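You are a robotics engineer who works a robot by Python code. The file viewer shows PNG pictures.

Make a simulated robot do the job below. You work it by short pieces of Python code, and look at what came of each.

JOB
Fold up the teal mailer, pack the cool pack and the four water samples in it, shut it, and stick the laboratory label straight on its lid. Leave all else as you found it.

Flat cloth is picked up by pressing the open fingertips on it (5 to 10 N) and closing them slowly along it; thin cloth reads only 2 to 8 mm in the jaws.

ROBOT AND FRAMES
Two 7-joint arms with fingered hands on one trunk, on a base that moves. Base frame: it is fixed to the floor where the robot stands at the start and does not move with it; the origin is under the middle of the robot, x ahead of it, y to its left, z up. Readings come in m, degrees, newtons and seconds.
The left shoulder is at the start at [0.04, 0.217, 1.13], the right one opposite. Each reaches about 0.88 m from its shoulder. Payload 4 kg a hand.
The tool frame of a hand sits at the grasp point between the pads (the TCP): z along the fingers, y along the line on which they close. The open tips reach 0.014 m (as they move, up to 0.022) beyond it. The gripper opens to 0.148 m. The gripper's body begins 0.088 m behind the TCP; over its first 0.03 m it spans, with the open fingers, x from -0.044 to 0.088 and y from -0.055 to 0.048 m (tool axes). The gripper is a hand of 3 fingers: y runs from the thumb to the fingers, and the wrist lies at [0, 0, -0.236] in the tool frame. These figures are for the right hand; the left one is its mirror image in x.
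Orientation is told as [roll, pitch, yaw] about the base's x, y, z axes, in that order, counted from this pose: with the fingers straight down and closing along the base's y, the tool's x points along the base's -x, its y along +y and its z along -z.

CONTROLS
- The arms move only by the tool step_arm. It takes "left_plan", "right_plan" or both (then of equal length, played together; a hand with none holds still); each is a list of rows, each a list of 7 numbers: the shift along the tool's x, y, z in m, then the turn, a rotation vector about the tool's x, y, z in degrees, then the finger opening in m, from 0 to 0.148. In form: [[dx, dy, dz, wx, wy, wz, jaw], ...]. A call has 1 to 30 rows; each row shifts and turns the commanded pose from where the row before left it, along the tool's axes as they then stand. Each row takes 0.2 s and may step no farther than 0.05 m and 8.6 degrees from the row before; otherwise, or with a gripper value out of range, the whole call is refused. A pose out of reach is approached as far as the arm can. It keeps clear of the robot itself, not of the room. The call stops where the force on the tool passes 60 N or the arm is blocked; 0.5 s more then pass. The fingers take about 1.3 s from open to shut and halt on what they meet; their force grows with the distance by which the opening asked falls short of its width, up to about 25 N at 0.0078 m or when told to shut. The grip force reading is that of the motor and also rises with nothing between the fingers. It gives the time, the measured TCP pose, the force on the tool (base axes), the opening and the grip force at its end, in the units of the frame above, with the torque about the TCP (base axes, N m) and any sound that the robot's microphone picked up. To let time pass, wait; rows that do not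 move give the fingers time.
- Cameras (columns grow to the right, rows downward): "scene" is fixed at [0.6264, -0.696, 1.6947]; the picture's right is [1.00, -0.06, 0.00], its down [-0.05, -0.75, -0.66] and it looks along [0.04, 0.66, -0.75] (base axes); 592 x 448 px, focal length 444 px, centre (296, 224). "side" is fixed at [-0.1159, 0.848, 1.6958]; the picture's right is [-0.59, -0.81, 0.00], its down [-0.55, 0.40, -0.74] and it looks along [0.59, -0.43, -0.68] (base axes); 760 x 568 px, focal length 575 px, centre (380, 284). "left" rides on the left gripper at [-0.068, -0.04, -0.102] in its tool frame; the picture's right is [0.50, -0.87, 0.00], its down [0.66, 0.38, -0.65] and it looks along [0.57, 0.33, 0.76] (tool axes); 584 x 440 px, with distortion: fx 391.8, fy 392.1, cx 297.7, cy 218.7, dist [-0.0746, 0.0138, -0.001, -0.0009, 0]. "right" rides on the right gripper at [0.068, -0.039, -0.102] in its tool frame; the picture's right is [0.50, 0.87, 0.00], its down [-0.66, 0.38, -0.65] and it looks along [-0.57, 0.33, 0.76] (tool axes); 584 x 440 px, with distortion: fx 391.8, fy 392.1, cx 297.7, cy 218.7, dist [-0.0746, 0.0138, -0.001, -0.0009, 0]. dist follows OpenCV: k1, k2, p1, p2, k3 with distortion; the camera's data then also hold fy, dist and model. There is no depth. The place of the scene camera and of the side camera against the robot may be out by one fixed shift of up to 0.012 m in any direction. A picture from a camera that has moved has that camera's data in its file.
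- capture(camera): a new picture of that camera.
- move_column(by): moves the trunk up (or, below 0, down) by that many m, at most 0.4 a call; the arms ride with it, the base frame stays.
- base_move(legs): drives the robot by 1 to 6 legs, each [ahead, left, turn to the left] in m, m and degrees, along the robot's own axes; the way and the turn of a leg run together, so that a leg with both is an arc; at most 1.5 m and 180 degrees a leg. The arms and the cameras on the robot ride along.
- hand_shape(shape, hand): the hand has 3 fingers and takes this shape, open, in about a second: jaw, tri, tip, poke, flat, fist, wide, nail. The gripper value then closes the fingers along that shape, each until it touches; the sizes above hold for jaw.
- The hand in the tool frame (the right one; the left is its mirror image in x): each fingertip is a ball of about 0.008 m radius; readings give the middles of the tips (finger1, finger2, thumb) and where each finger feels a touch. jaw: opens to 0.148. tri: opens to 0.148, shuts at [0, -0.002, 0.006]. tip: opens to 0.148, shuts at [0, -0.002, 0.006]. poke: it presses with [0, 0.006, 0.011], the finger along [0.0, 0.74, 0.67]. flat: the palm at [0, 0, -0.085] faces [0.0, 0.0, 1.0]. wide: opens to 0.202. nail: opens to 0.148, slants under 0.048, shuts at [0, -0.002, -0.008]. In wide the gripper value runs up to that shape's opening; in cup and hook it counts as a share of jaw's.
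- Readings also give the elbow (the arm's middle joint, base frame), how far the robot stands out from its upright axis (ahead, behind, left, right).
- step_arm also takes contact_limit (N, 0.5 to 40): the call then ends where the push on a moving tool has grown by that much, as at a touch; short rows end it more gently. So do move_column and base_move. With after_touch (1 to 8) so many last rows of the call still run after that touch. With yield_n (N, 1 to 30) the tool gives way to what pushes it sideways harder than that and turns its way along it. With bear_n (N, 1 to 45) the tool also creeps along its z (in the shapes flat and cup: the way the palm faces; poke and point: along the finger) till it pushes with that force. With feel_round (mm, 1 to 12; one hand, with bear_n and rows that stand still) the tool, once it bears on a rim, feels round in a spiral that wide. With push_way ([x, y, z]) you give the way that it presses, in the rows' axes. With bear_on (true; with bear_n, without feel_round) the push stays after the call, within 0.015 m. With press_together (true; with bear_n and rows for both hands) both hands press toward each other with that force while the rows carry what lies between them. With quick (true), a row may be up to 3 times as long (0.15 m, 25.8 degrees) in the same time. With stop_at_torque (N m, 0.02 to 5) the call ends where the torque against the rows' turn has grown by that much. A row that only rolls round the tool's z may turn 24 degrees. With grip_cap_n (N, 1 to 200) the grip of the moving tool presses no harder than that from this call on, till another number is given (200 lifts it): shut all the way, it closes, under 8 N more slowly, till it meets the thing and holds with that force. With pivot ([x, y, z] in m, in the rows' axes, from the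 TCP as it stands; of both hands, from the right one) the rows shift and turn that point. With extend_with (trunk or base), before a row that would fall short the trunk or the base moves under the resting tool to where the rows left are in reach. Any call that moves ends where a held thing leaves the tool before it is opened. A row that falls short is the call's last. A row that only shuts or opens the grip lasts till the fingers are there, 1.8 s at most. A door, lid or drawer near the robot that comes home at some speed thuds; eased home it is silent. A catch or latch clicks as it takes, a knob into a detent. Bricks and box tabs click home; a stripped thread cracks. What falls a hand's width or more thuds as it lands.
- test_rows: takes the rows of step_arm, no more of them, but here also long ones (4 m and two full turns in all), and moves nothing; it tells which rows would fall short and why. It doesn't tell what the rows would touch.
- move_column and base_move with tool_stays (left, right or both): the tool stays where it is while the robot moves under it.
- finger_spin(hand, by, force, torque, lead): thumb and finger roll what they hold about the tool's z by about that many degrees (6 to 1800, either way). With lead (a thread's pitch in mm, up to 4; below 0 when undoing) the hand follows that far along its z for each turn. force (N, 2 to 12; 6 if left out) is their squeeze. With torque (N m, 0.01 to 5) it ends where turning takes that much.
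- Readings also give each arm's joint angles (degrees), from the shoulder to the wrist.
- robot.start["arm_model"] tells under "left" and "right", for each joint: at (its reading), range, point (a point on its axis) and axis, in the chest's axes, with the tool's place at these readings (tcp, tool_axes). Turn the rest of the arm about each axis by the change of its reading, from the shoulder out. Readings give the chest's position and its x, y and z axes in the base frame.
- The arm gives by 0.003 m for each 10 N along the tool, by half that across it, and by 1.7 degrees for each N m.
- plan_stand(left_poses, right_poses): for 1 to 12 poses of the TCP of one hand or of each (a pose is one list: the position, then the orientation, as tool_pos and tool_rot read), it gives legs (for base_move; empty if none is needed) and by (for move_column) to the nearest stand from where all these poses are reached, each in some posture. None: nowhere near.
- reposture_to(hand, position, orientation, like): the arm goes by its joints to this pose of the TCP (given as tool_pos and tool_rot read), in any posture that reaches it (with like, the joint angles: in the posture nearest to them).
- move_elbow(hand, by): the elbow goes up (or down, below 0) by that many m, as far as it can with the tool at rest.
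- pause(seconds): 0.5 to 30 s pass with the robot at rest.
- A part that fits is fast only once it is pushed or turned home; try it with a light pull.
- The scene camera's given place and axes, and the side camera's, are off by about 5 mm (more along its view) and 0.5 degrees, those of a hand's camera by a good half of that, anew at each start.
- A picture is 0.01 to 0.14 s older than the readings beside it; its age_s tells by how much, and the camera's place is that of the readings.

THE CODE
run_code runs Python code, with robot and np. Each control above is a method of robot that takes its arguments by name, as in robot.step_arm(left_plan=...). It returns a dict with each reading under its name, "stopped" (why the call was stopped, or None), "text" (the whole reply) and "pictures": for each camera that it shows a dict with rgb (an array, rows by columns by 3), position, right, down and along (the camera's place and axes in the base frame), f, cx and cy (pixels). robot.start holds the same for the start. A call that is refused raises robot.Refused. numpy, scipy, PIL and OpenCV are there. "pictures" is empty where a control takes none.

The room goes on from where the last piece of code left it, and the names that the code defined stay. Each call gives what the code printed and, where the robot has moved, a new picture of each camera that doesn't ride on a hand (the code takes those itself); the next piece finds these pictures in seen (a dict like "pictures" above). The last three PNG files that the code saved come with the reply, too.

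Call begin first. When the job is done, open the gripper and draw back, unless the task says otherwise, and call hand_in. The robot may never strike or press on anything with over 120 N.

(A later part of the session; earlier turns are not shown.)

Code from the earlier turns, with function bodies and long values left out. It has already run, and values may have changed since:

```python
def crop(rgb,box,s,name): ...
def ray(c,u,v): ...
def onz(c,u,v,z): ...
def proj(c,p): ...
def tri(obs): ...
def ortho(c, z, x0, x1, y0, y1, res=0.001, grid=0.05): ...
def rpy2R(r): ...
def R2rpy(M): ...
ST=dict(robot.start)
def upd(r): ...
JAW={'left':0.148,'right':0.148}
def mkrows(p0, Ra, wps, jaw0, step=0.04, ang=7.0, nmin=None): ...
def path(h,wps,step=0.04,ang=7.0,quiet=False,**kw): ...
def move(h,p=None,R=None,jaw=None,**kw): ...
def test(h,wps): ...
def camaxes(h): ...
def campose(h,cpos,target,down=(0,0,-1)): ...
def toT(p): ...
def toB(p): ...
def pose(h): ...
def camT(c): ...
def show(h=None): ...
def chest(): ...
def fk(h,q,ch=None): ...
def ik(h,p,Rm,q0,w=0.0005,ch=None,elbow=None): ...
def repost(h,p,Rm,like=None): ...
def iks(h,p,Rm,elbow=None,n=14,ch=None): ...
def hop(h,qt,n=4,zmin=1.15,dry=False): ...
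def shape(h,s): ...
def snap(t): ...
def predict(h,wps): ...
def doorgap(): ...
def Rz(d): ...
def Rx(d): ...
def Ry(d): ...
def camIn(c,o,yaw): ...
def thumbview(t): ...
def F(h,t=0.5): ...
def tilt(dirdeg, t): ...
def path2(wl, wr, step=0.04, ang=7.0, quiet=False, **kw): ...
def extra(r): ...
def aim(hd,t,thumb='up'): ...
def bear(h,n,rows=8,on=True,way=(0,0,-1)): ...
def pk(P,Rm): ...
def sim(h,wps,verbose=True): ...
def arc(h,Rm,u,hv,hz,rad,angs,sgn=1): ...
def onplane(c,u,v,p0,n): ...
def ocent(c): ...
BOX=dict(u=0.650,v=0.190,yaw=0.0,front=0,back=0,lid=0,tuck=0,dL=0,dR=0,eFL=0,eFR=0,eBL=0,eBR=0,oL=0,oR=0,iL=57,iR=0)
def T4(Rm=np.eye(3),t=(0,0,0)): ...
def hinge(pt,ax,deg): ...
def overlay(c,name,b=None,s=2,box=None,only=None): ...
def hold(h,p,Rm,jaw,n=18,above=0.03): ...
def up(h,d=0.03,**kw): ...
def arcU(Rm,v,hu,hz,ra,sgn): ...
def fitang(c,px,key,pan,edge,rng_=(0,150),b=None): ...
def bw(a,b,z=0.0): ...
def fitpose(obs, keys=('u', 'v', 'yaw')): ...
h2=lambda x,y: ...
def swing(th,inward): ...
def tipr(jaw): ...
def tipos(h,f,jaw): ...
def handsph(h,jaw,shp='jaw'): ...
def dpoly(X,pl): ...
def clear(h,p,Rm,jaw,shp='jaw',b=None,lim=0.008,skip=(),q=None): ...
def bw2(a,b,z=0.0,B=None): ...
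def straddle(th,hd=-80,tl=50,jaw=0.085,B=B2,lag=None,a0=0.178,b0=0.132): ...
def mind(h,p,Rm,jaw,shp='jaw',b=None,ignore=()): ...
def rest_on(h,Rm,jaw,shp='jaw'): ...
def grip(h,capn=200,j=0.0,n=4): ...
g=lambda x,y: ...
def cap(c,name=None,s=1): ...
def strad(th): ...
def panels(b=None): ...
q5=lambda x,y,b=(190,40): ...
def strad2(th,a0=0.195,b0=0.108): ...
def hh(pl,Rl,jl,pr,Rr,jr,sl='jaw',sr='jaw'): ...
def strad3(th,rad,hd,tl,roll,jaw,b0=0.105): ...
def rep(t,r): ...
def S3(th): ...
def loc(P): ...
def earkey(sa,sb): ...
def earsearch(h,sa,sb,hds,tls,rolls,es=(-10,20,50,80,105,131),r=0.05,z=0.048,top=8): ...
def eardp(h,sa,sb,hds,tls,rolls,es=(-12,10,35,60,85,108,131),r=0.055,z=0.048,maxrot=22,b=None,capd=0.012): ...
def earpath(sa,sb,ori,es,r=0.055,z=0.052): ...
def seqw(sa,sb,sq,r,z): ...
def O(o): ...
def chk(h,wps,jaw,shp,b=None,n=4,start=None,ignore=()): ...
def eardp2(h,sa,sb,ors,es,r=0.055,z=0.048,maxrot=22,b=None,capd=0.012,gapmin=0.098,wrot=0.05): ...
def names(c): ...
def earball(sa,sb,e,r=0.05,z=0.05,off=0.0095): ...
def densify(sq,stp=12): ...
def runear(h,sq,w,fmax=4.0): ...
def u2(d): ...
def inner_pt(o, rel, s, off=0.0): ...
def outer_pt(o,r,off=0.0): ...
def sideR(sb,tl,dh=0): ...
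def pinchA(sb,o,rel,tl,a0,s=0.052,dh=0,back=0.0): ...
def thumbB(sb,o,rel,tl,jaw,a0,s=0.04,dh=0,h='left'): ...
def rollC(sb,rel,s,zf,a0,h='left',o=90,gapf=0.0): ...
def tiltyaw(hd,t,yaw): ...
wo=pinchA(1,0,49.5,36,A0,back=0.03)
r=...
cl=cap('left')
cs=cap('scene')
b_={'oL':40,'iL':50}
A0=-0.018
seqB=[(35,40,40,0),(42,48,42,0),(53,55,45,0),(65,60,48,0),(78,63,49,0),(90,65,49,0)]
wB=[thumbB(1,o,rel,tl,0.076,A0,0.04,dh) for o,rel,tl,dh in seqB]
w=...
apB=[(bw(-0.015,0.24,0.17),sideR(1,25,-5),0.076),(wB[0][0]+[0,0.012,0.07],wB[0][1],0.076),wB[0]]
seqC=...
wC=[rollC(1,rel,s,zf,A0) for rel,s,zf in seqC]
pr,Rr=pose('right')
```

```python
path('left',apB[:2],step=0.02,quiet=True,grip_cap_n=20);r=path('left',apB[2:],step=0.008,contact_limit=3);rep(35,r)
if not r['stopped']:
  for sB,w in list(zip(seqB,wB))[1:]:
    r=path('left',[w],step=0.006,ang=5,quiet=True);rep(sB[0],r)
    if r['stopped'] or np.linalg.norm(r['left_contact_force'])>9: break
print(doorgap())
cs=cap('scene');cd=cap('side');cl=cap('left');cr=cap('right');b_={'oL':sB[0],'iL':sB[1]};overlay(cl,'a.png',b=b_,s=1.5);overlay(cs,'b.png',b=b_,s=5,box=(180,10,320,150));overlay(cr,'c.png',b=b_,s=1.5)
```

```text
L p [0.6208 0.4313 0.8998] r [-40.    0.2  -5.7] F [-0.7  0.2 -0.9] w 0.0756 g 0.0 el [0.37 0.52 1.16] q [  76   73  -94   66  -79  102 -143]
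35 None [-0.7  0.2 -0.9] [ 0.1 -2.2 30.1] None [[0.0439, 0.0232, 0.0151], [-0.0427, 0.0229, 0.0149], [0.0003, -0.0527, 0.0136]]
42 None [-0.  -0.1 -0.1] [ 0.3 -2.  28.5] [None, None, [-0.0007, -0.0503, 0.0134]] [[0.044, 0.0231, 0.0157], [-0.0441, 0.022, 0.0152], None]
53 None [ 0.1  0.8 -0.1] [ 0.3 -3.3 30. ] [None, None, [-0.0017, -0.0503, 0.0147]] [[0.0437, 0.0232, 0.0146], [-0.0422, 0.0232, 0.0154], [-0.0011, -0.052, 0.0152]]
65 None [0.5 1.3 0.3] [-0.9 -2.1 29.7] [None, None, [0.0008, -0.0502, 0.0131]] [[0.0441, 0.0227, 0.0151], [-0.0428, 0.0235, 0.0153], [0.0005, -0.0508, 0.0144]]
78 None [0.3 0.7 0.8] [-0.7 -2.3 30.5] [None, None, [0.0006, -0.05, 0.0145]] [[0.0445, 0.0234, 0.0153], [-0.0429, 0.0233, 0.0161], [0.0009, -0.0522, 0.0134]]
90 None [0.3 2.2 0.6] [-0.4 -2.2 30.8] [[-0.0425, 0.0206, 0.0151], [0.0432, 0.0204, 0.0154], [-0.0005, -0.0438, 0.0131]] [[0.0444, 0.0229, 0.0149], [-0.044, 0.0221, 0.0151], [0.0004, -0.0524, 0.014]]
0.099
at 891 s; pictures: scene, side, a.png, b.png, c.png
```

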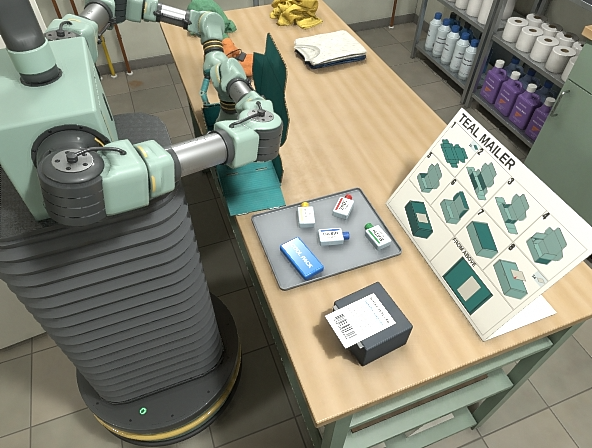

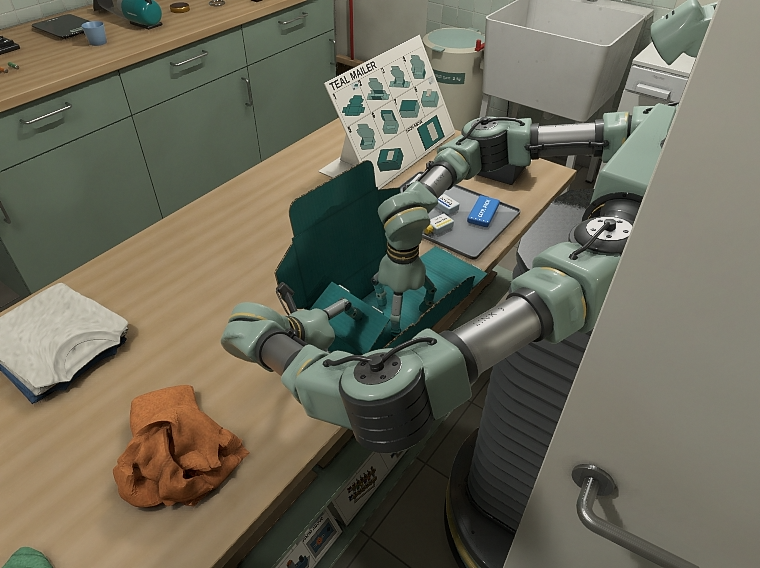

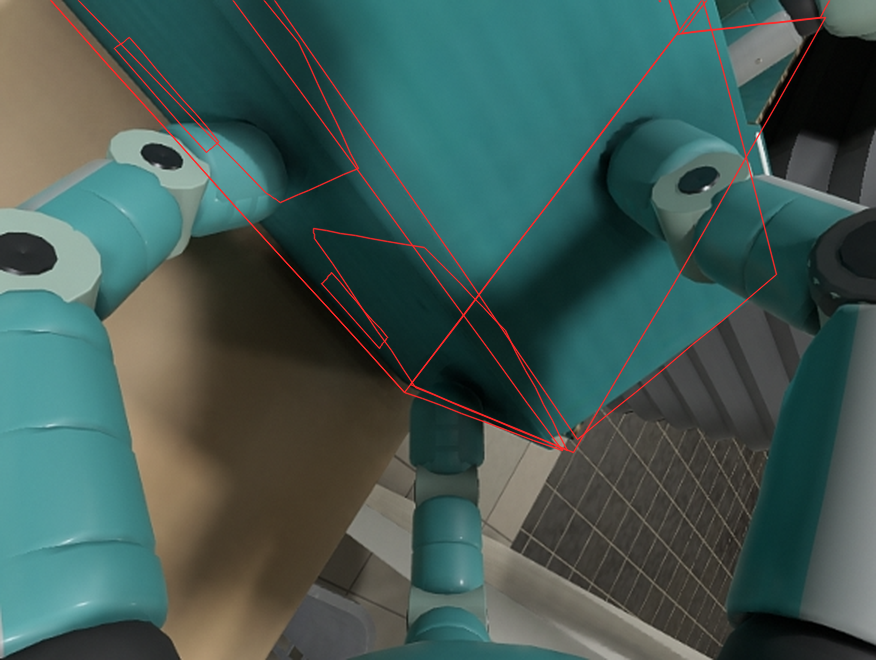

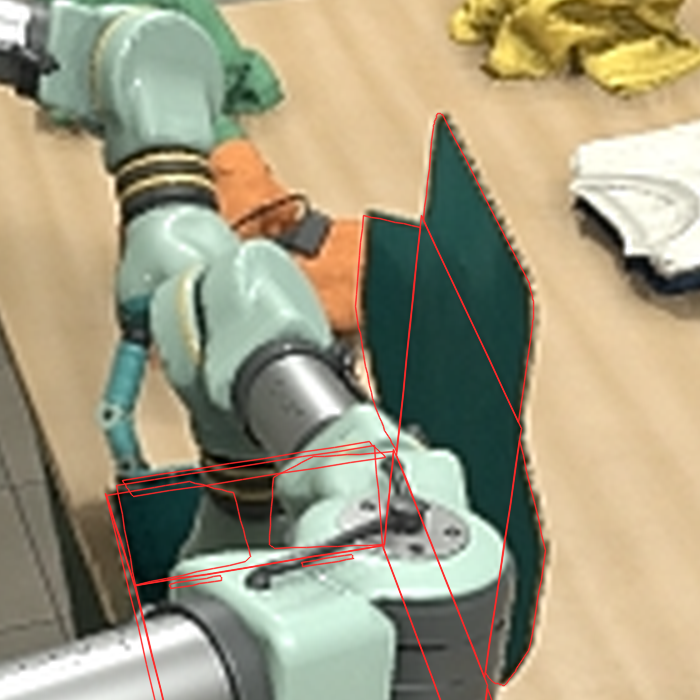

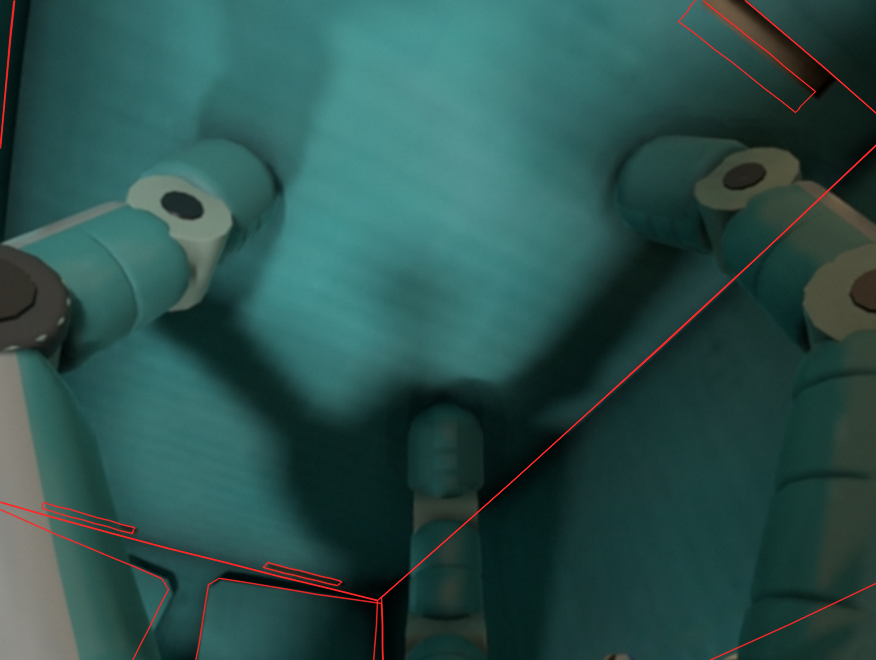

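```python
seqC=[(72,.04,.052),(80,.04,.052),(92,.04,.052),(104,.04,.052),(116,.04,.05),(128,.04,.048),(140,.04,.045),(150,.041,.041),(160,.043,.036),(168,.045,.0315),(175,.046,.028),(180,.046,.0265)]
wC=[rollC(1,rel,s,zf,A0) for rel,s,zf in seqC];print([(round(w[3]),round(float(w[2]),4)) for w in wC])
def rep2(t,r,h): print(t,r['stopped'],toT(r[h+'_contact_force']).round(1),'w',r[h+'_gripper_width'],'g',r[h+'_gripper_force'],[x is not None for x in (r.get(h+'_touch') or [])],extra(r))
jprev=JAW['left']
for sC,w in list(zip(seqC,wC))[1:7]:
    r=path('left',[w[:3]],step=0.004,ang=4.5,quiet=True);rep2(sC[0],r,'left')
    if r['stopped'] or np.linalg.norm(r['left_contact_force'])>10: break
cs=cap('scene');cd=cap('side');cl=cap('left');cr=cap('right');b_={'oL':90,'iL':sC[0]};overlay(cl,'a.png',b=b_,s=1.5);overlay(cs,'b.png',b=b_,s=5,box=(180,10,320,150));overlay(cr,'c.png',b=b_,s=1.5)
```

```text
[(45, 0.0744), (40, 0.0725), (32, 0.0691), (24, 0.0648), (18, 0.0607), (12, 0.0552), (7, 0.0487), (4, 0.0429), (2, 0.0361), (1, 0.0295), (2, 0.0226), (2, 0.0174)]
80 None [0.2 2.2 0.8] w 0.0644 g 1.1 [False, False, True] 
92 None [-0.6  1.   1.9] w 0.0686 g 0.1 [False, False, True] 
104 None [1.5 2.  5.5] w 0.0637 g 0.1 [False, False, True] 
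116 None [0.1 0.5 4.1] w 0.0621 g 0.1 [False, False, True] 
128 None [ 0.9 -0.4  3.1] w 0.0525 g 1.8 [True, True, True] 
140 None [ 1.3 -2.   2.2] w 0.0455 g 2.5 [True, True, True]
at 897 s; pictures: scene, side, a.png, b.png, c.png
```

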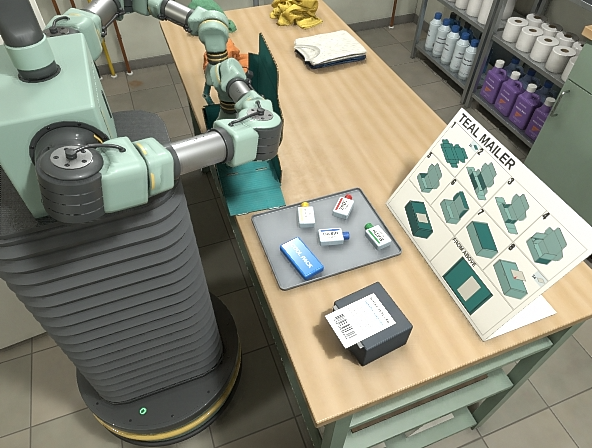

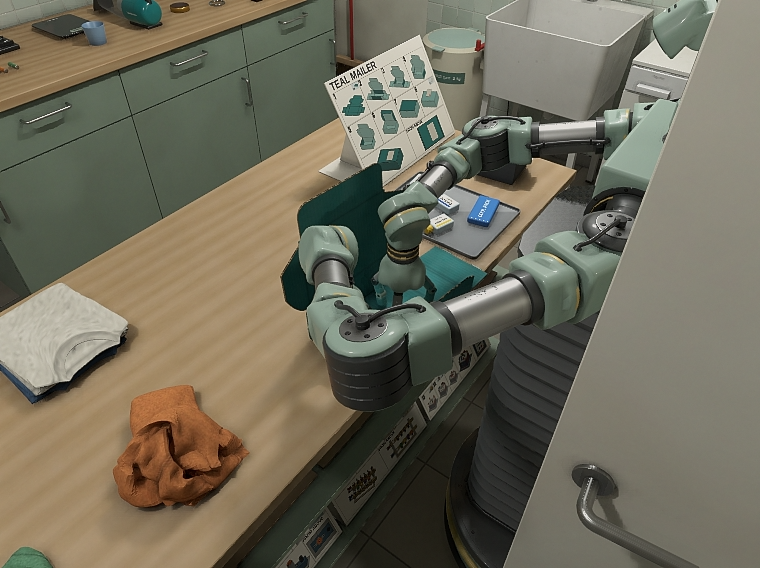

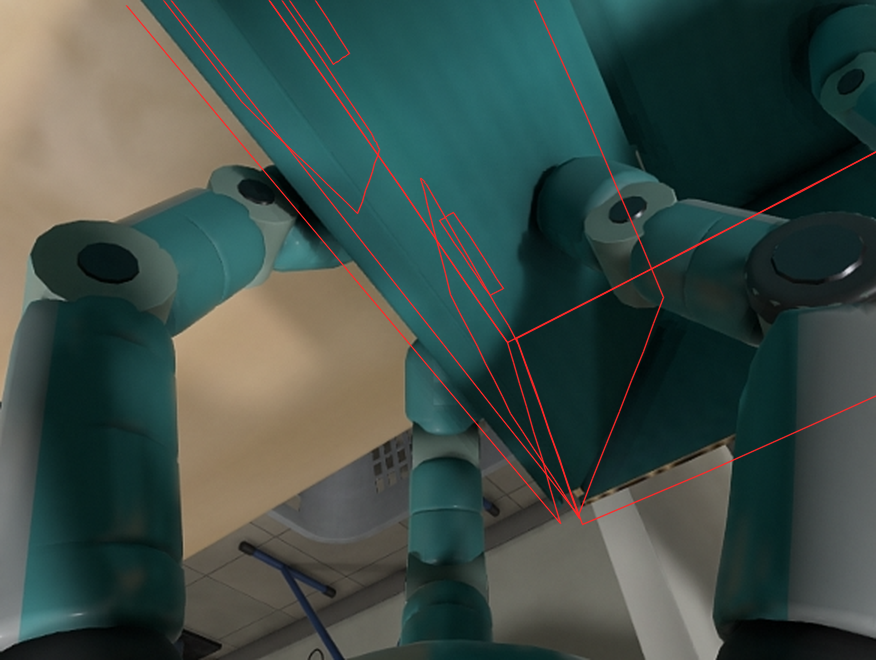

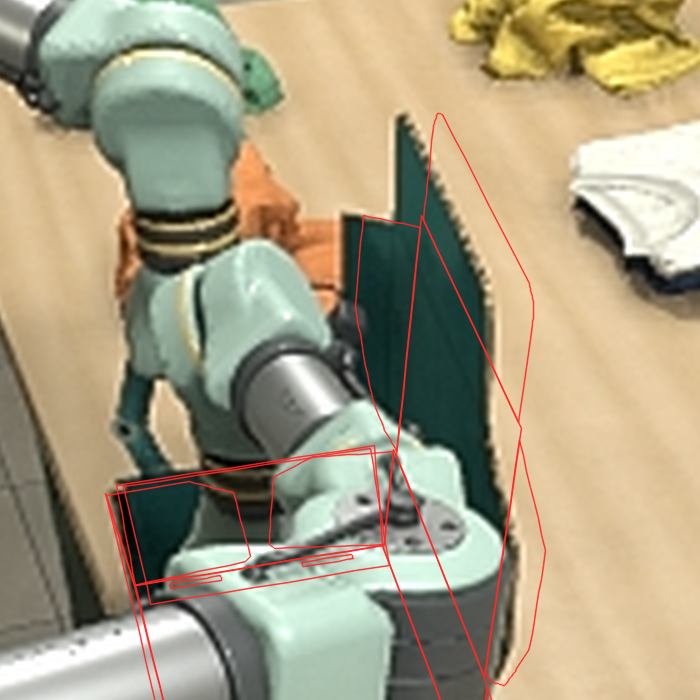

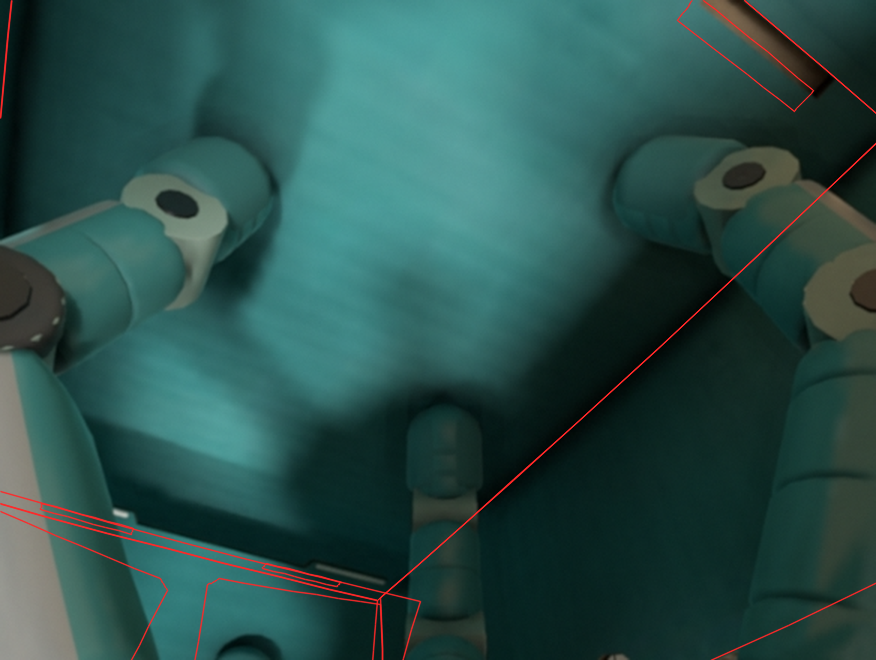

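```python
for sC,w in list(zip(seqC,wC))[7:]:
    r=path('left',[w[:3]],step=0.003,ang=4.5,quiet=True);rep2(sC[0],r,'left')
    if r['stopped'] or np.linalg.norm(r['left_contact_force'])>12: break
print(r['text'][-900:])
cs=cap('scene');cd=cap('side');cl=cap('left');cr=cap('right');b_={'oL':90,'iL':sC[0]};overlay(cl,'a.png',b=b_,s=1.5);crop(cr['rgb'],(0,280,330,440),4,'c.png')
```

```text
150 None [-1.5 -0.2  3.4] w 0.0419 g 2.4 [True, True, True] 
160 None [-0.7 -0.9  3.2] w 0.0365 g 9.5 [True, True, True] 
168 None [-2.9 -2.3 13.5] w 0.032 g 8.4 [True, True, True] 
w: [0.24, 0.6021, 1.1891]
right_tool_pos: [0.5185, 0.3181, 0.8575]
right_tool_rot: [0.6, 0.0, 102.1]
right_contact_force: [2.5, -1.6, 29.6]
right_still pressing with: 30
right_moment: [-0.26, 0.51, 0.03]
right_gripper_width: 0.0805
right_gripper_force: 0.0
right_shape: jaw
right_fingertips: [[0.0408, 0.0239, 0.0067], [-0.0423, 0.0238, 0.0057], [-0.0002, -0.0482, 0.0054]]
right_touch: [[0.0427, 0.0221, 0.0152], [-0.0438, 0.0233, 0.0156], [0.0001, -0.0525, 0.0133]]
right_joint angles: [77.2, -14.7, -94.7, 77.5, -133.8, 103.7, 66.4]
right_elbow: [0.5952, 0.0498, 1.1199]
left joints allow a turn about the tool's z of: [100.0, -280.0]
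trunk travel left (down, up): [-0.369, 0.137]
robot x, y, heading: [0.2079, 0.0251, 18.0]
stands out: [0.495, 0.276, 0.614, 0.284]
chest position: [0.2061, 0.0236, 1.1985]
chest axes: [[0.9513, 0.3083, -0.0006], [-0.3083, 0.9513, -0.0001], [0.0005, 0.0002, 1.0]]
at 900 s; pictures: scene, side, a.png, c.png
```

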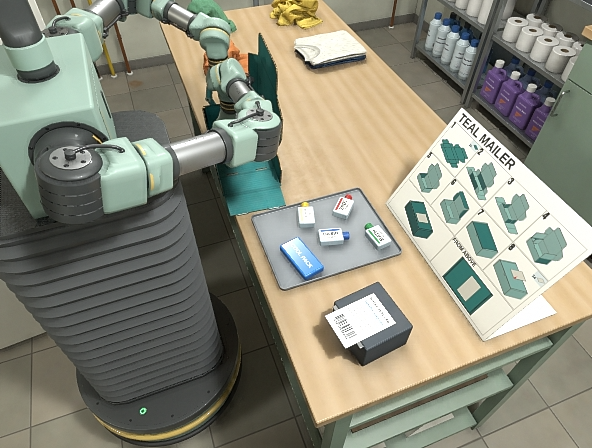

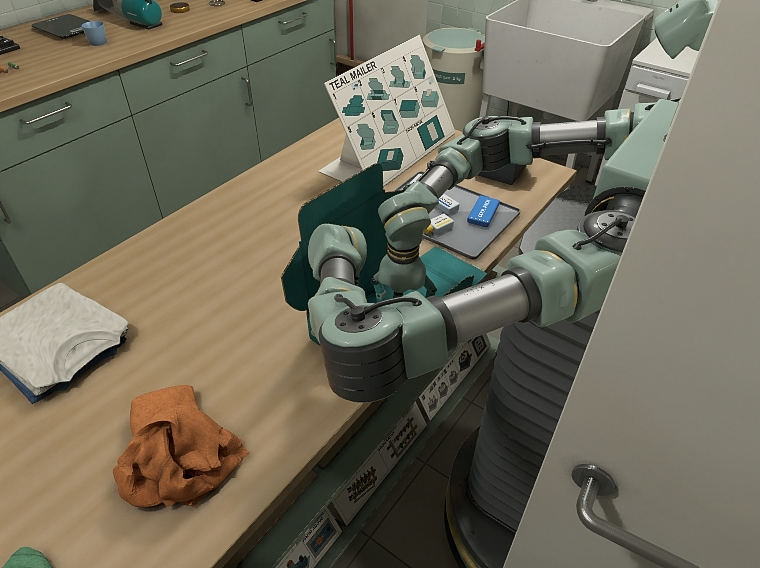

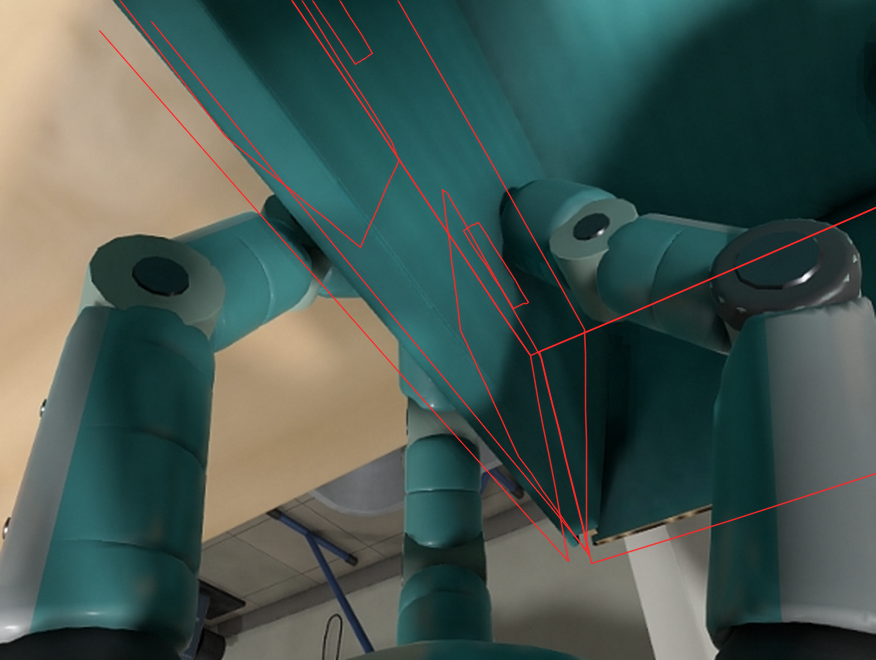

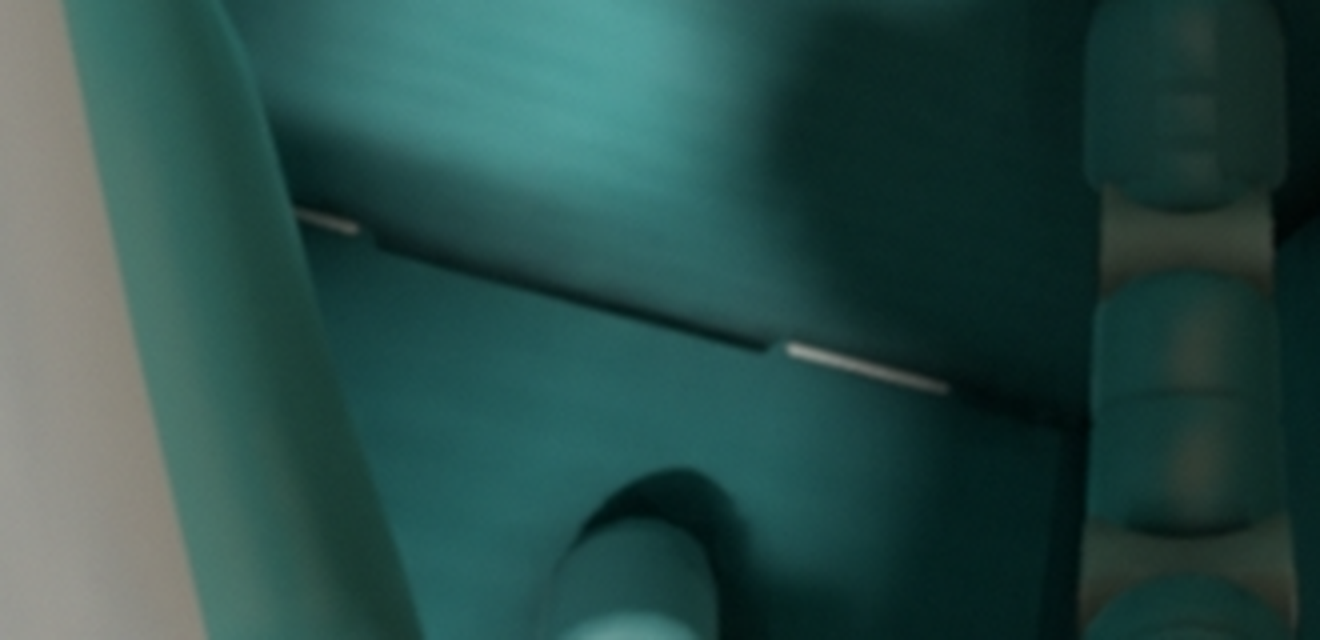

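```python
pl,Rl=pose('left');print(loc(pl),[loc(w[0]) for w in wC[-3:]],ST['left_fingertips'])
r=move('left',pl+[0,0,0.001],None,quiet=True);rep2('up',r,'left');print(F('left'))
eb=Rz(BOX['yaw'])@np.array([0,1,0]);p0=pose('left')[0];print(loc(p0))
for j in (0.025,0.021,0.017,0.012):
    r=move('left',p0+eb*(0.0295-max(j,0.018))*0.25,Rl,j,quiet=True);rep2(j,r,'left');print(r.get('sound'),[l for l in r['text'].split('\n') if 'sound' in l or 'click' in l or 'heard' in l])
    if np.linalg.norm(r['left_contact_force'])>14: break
cr=cap('right'); crop(cr['rgb'],(0,280,330,440),4,'c.png'); cl=cap('left'); overlay(cl,'a.png',b={'oL':90,'iL':180},s=1.5)
```

```text
[-0.0174  0.1192  0.0413] [array([-0.018 ,  0.1212,  0.0377]), array([-0.018 ,  0.123 ,  0.0343]), array([-0.018 ,  0.1244,  0.0328])] [[-0.0121, 0.0091, 0.0023], [0.0119, 0.0093, 0.0021], [-0.0004, -0.0218, 0.0037]]
up None [-1.2 -2.8 11.1] w 0.0317 g 7.7 [True, True, True] 
[-1.94 -2.73 11.8 ]
[-0.0175  0.1188  0.0411]
0.025 None [-2.3 -5.  12.1] w 0.0301 g 17.3 [True, True, True] 
None []
0.021 None [-2.7 -7.9 10.5] w 0.0308 g 19.4 [True, True, True] 
None []
0.017 None [-2.4 -8.1 13.6] w 0.0307 g 19.7 [True, True, True] 
None []
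at 903 s; pictures: scene, side, c.png, a.png
```

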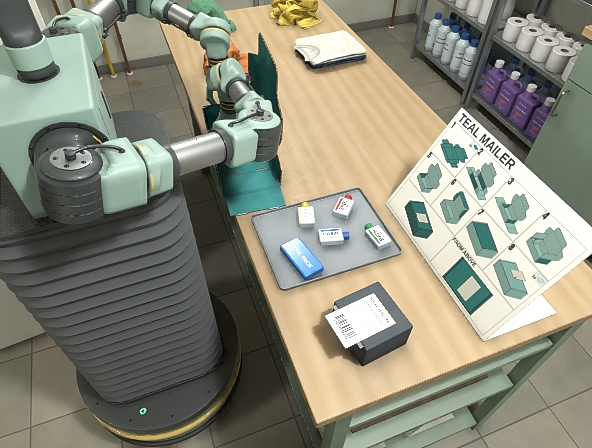

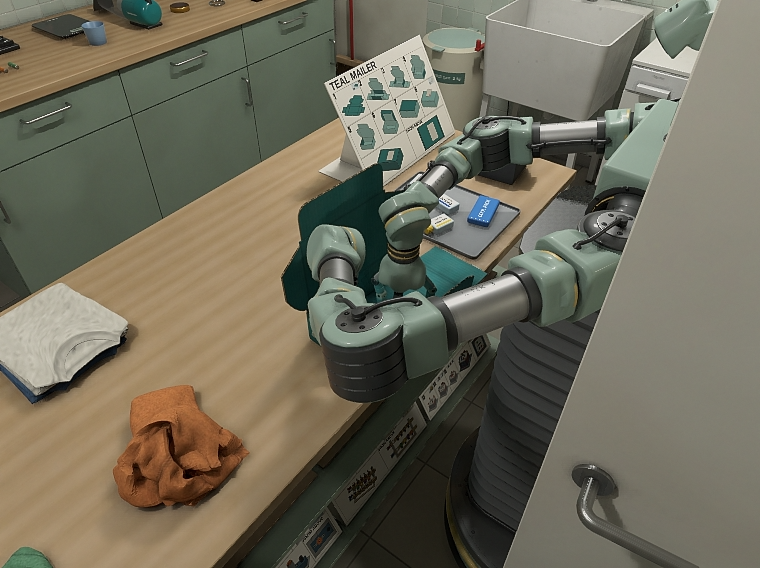

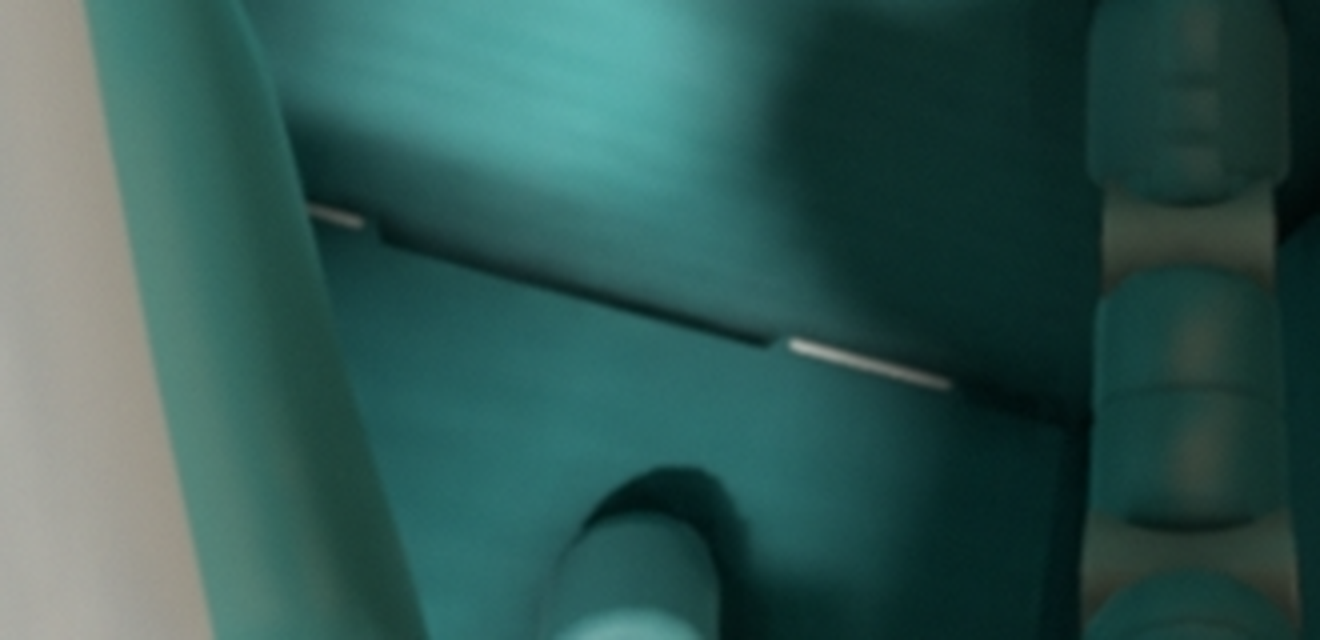

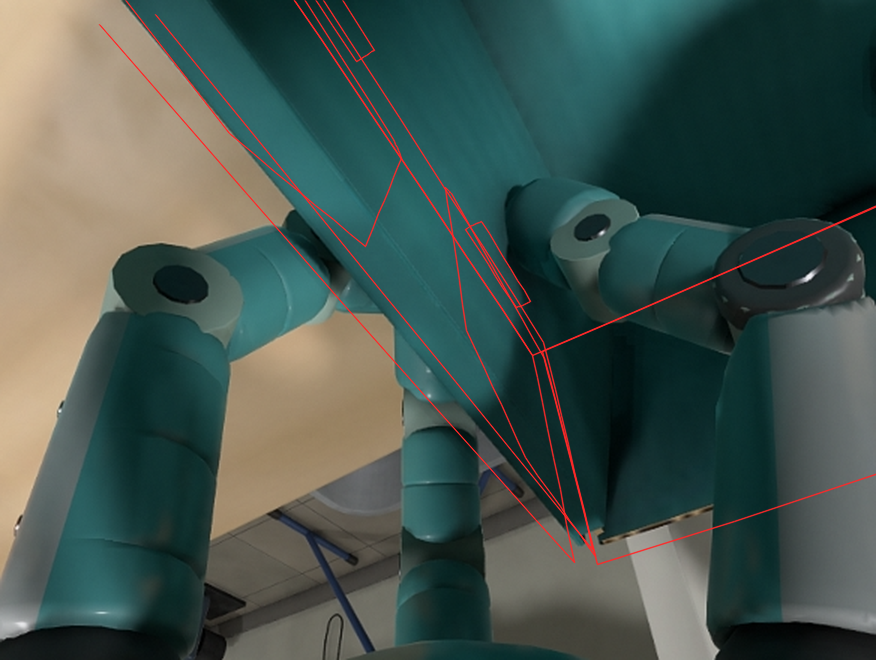

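```python
def nudge(h,d,rot=None,jaw=None,n=1,**kw):
    p,Rm=pose(h);j=JAW[h] if jaw is None else jaw
    rv=np.zeros(3) if rot is None else Rm.T@np.array(rot,float)
    row=[float(x) for x in (*(Rm.T@np.array(d,float))/n,*(rv/n),j)]
    r=upd(robot.step_arm(**{h+'_plan':[row]*n+[[0,0,0,0,0,0,j]]*2},**kw));JAW[h]=j;return r
for i in range(4):
    r=nudge('left',[0,0,0.002]);rep2(i,r,'left');print('    ',loc(pose('left')[0]),r['left_fingertips'])
    if r['left_contact_force'][2]<-2: break
cr=cap('right');crop(cr['rgb'],(0,280,330,440),4,'c.png')
```

```text
0 None [-1.9 -9.1 11.1] w 0.0306 g 20.0 [True, True, True] 
     [-0.0169  0.1231  0.0412] [[-0.0067, 0.0058, 0.0014], [0.0072, 0.0054, 0.0014], [-0.0003, -0.0226, 0.0041]]
1 None [-2.9 -8.1  7.6] w 0.0298 g 19.9 [True, True, True] 
     [-0.017   0.1234  0.0416] [[-0.0077, 0.0062, 0.0007], [0.0072, 0.0054, 0.0014], [0.0004, -0.0243, 0.0047]]
2 None [-1.4 -6.7  5.4] w 0.0301 g 20.1 [True, True, True] 
     [-0.0179  0.1226  0.0435] [[-0.0077, 0.0062, 0.0007], [0.0072, 0.0054, 0.0014], [0.0005, -0.0234, 0.0042]]
3 None [-1.2 -7.1  0.6] w 0.0296 g 20.3 [True, True, True] 
     [-0.018   0.1232  0.044 ] [[-0.0088, 0.0049, 0.0023], [0.0089, 0.0048, 0.0027], [0.0005, -0.0234, 0.0042]]
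at 907 s; pictures: scene, side, c.png
```

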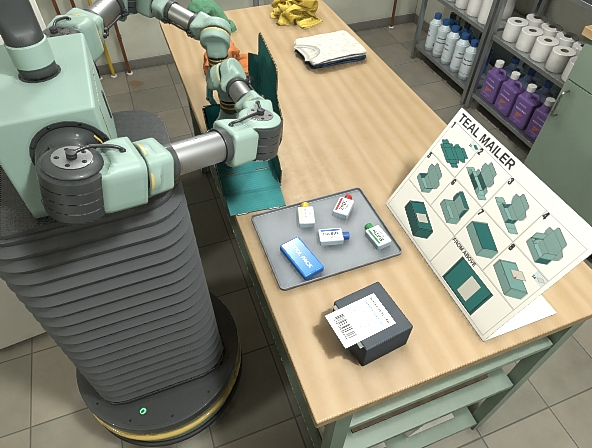

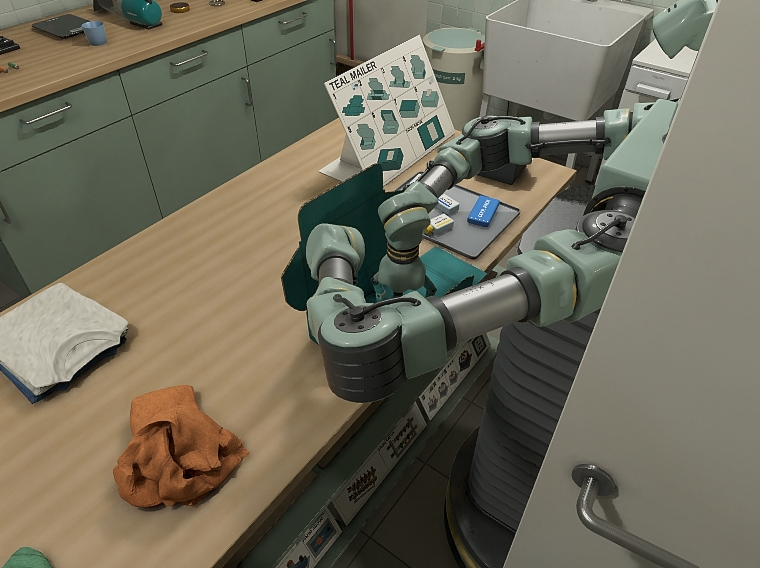

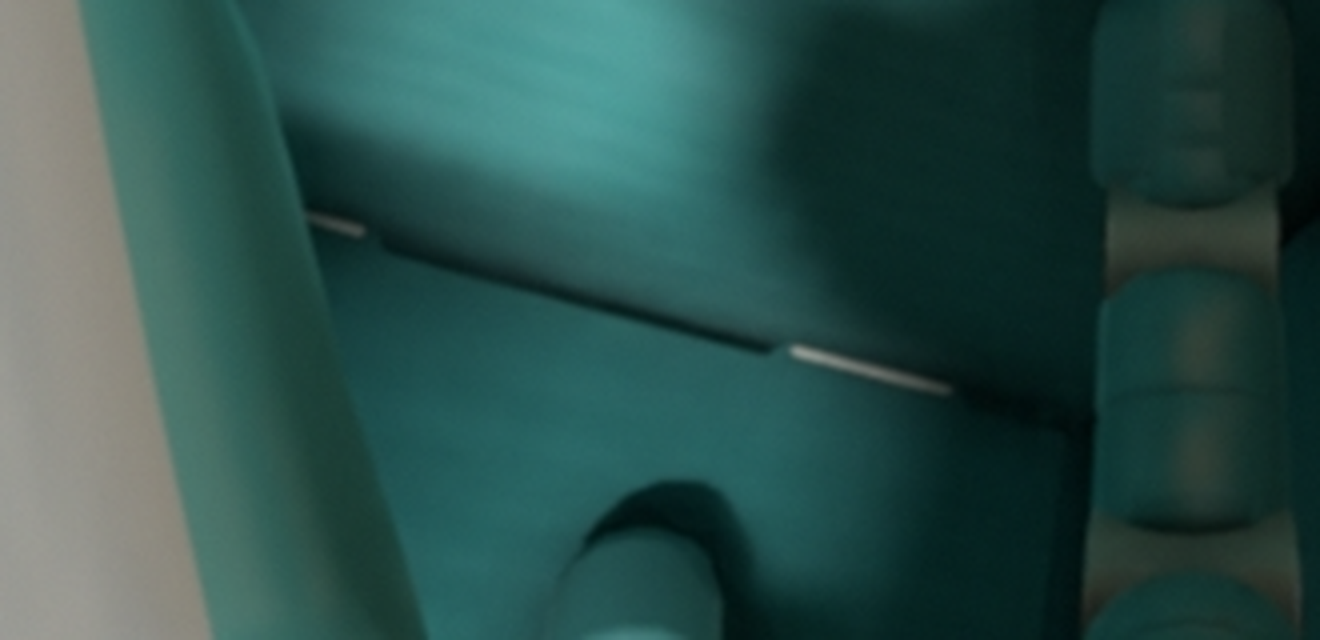

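```python
def tob(h,a,b,z,jaw=None,n=None,**kw):
    d=bw(a,b,z)-pose(h)[0];return nudge(h,d,jaw=jaw,n=n or max(1,int(np.ceil(np.linalg.norm(d)/0.004))),**kw)
r=nudge('left',-eb*0.0065,jaw=0.036,n=2);rep2('open',r,'left');print('    ',loc(pose('left')[0]),r['left_fingertips'])
for z in (0.034,0.026,0.0205):
    r=tob('left',A0,0.1165,z,jaw=0.039);rep2(z,r,'left');print('    ',loc(pose('left')[0]),r['left_fingertips'])
    if abs(r['left_contact_force'][2])>9: break
cr=cap('right');crop(cr['rgb'],(0,280,330,440),4,'c.png');cl=cap('left','a.png',1.5)
```

```text
open None [0.3 3.8 0.8] w 0.0353 g 0.1 [True, True, True] 
     [-0.0175  0.12    0.0432] [[-0.0105, 0.0091, 0.002], [0.0108, 0.0088, 0.0022], [0.0001, -0.0273, 0.0051]]
0.034 None [ 0.3 11.8  9.6] w 0.0398 g 0.0 [True, True, True] 
     [-0.0167  0.118   0.0378] [[-0.0127, 0.0088, 0.0024], [0.0134, 0.0089, 0.003], [0.0, -0.0267, 0.0036]]
at 910 s; pictures: scene, side, c.png, a.png
```

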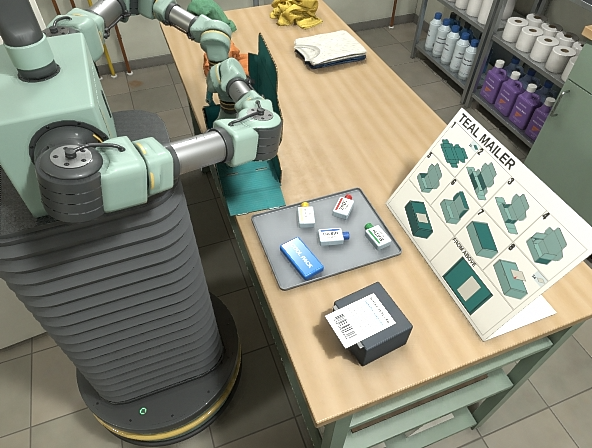

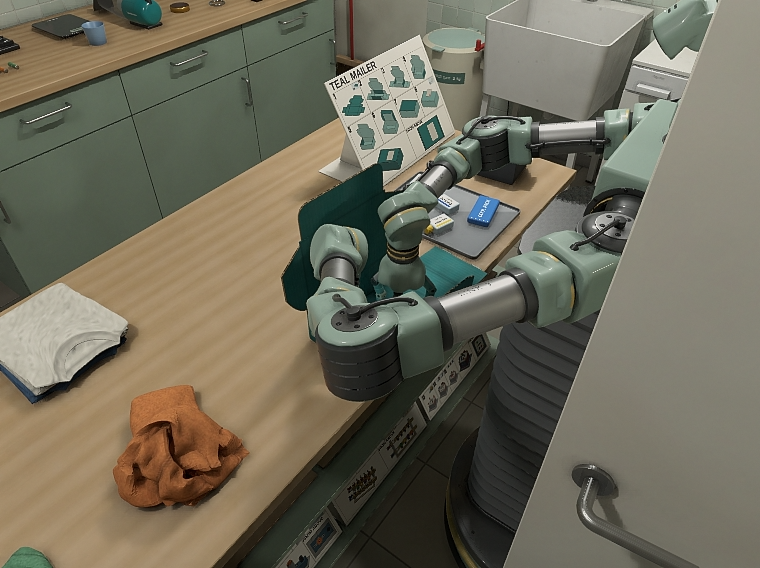

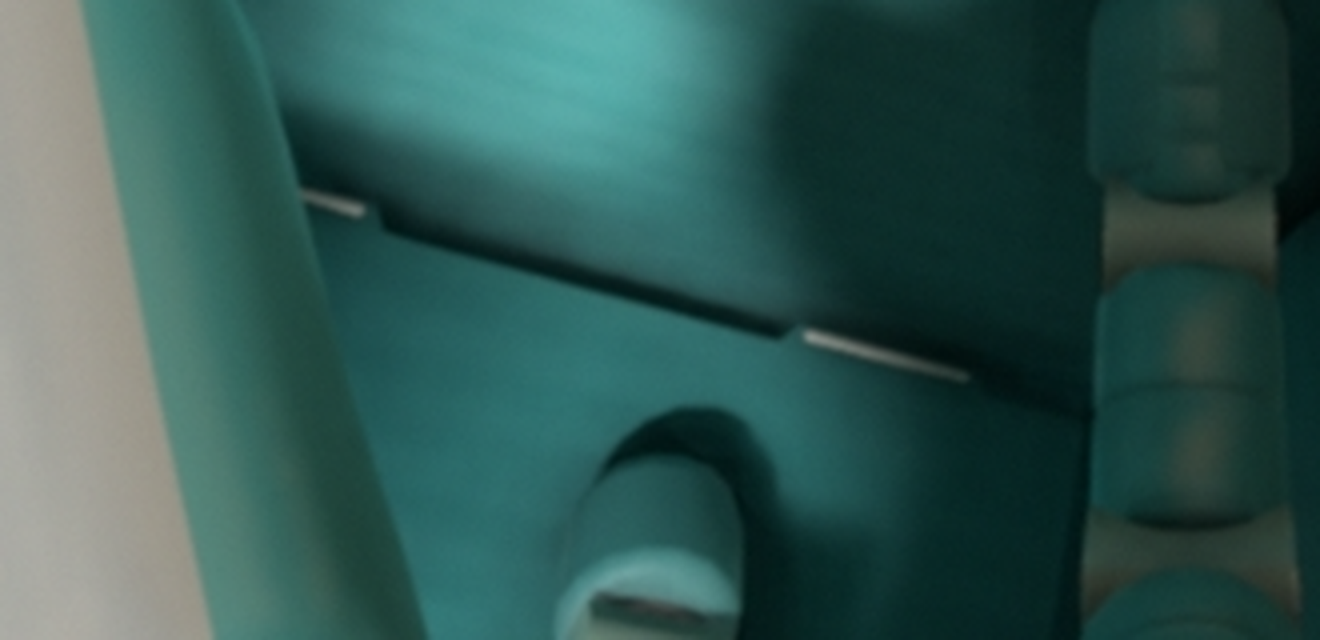

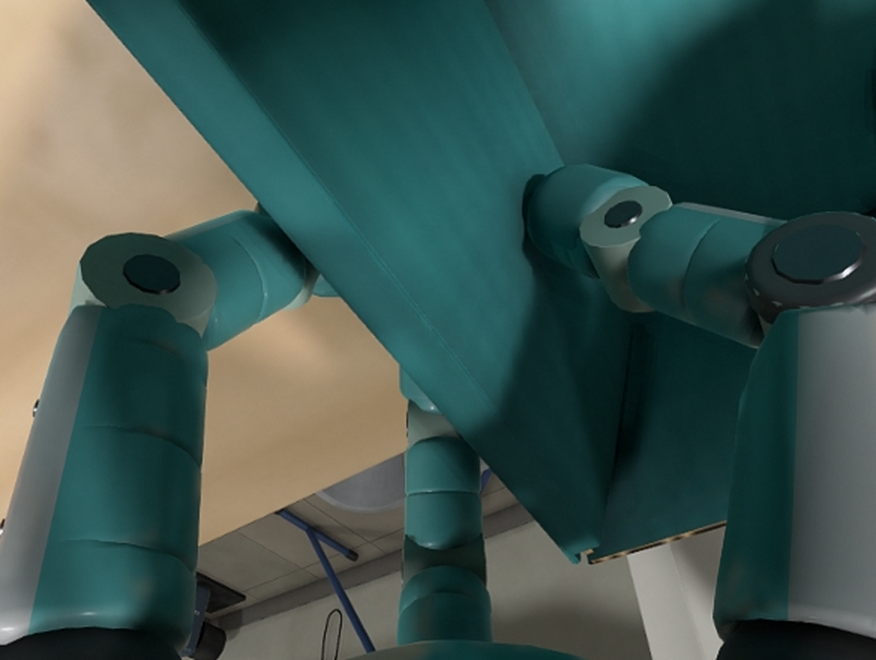

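```python
r=nudge('left',eb*0.005+[0,0,0.002],jaw=0.046,n=2);rep2('open',r,'left');print('    ',loc(pose('left')[0]),r['left_fingertips'])
for z in (0.033,0.026,0.0205):
    r=tob('left',A0,0.1185,z);rep2(z,r,'left');print('    ',loc(pose('left')[0]),r['left_fingertips'])
    if abs(r['left_contact_force'][2])>9: break
cr=cap('right');crop(cr['rgb'],(0,280,330,440),4,'c.png');cl=cap('left','a.png',1.5)
```

```text
open None [-0.3  1.4  1.5] w 0.0361 g 4.0 [True, True, True] 
     [-0.0176  0.1208  0.0357] [[-0.014, 0.0082, 0.0028], [0.0125, 0.0083, 0.0029], [0.0004, -0.0263, 0.0038]]
0.033 None [0.5 1.2 2.6] w 0.0369 g 0.6 [True, True, True] 
     [-0.0176  0.1182  0.0339] [[-0.0186, 0.011, 0.0053], [0.0163, 0.0109, 0.0046], [0.0002, -0.0291, 0.0051]]
0.026 None [0.2 0.6 1.7] w 0.0375 g 0.8 [False, True, True] 
     [-0.019   0.1178  0.025 ] [[-0.0186, 0.011, 0.0053], [0.0193, 0.0111, 0.0062], [0.0002, -0.0291, 0.0051]]
0.0205 None [-0.5 -1.4  1.3] w 0.0381 g 0.2 [False, False, True] 
     [-0.0174  0.1195  0.0222] [[-0.02, 0.0111, 0.0047], [0.0193, 0.0111, 0.0062], [-0.0004, -0.0293, 0.0051]]
at 915 s; pictures: scene, side, c.png, a.png
```

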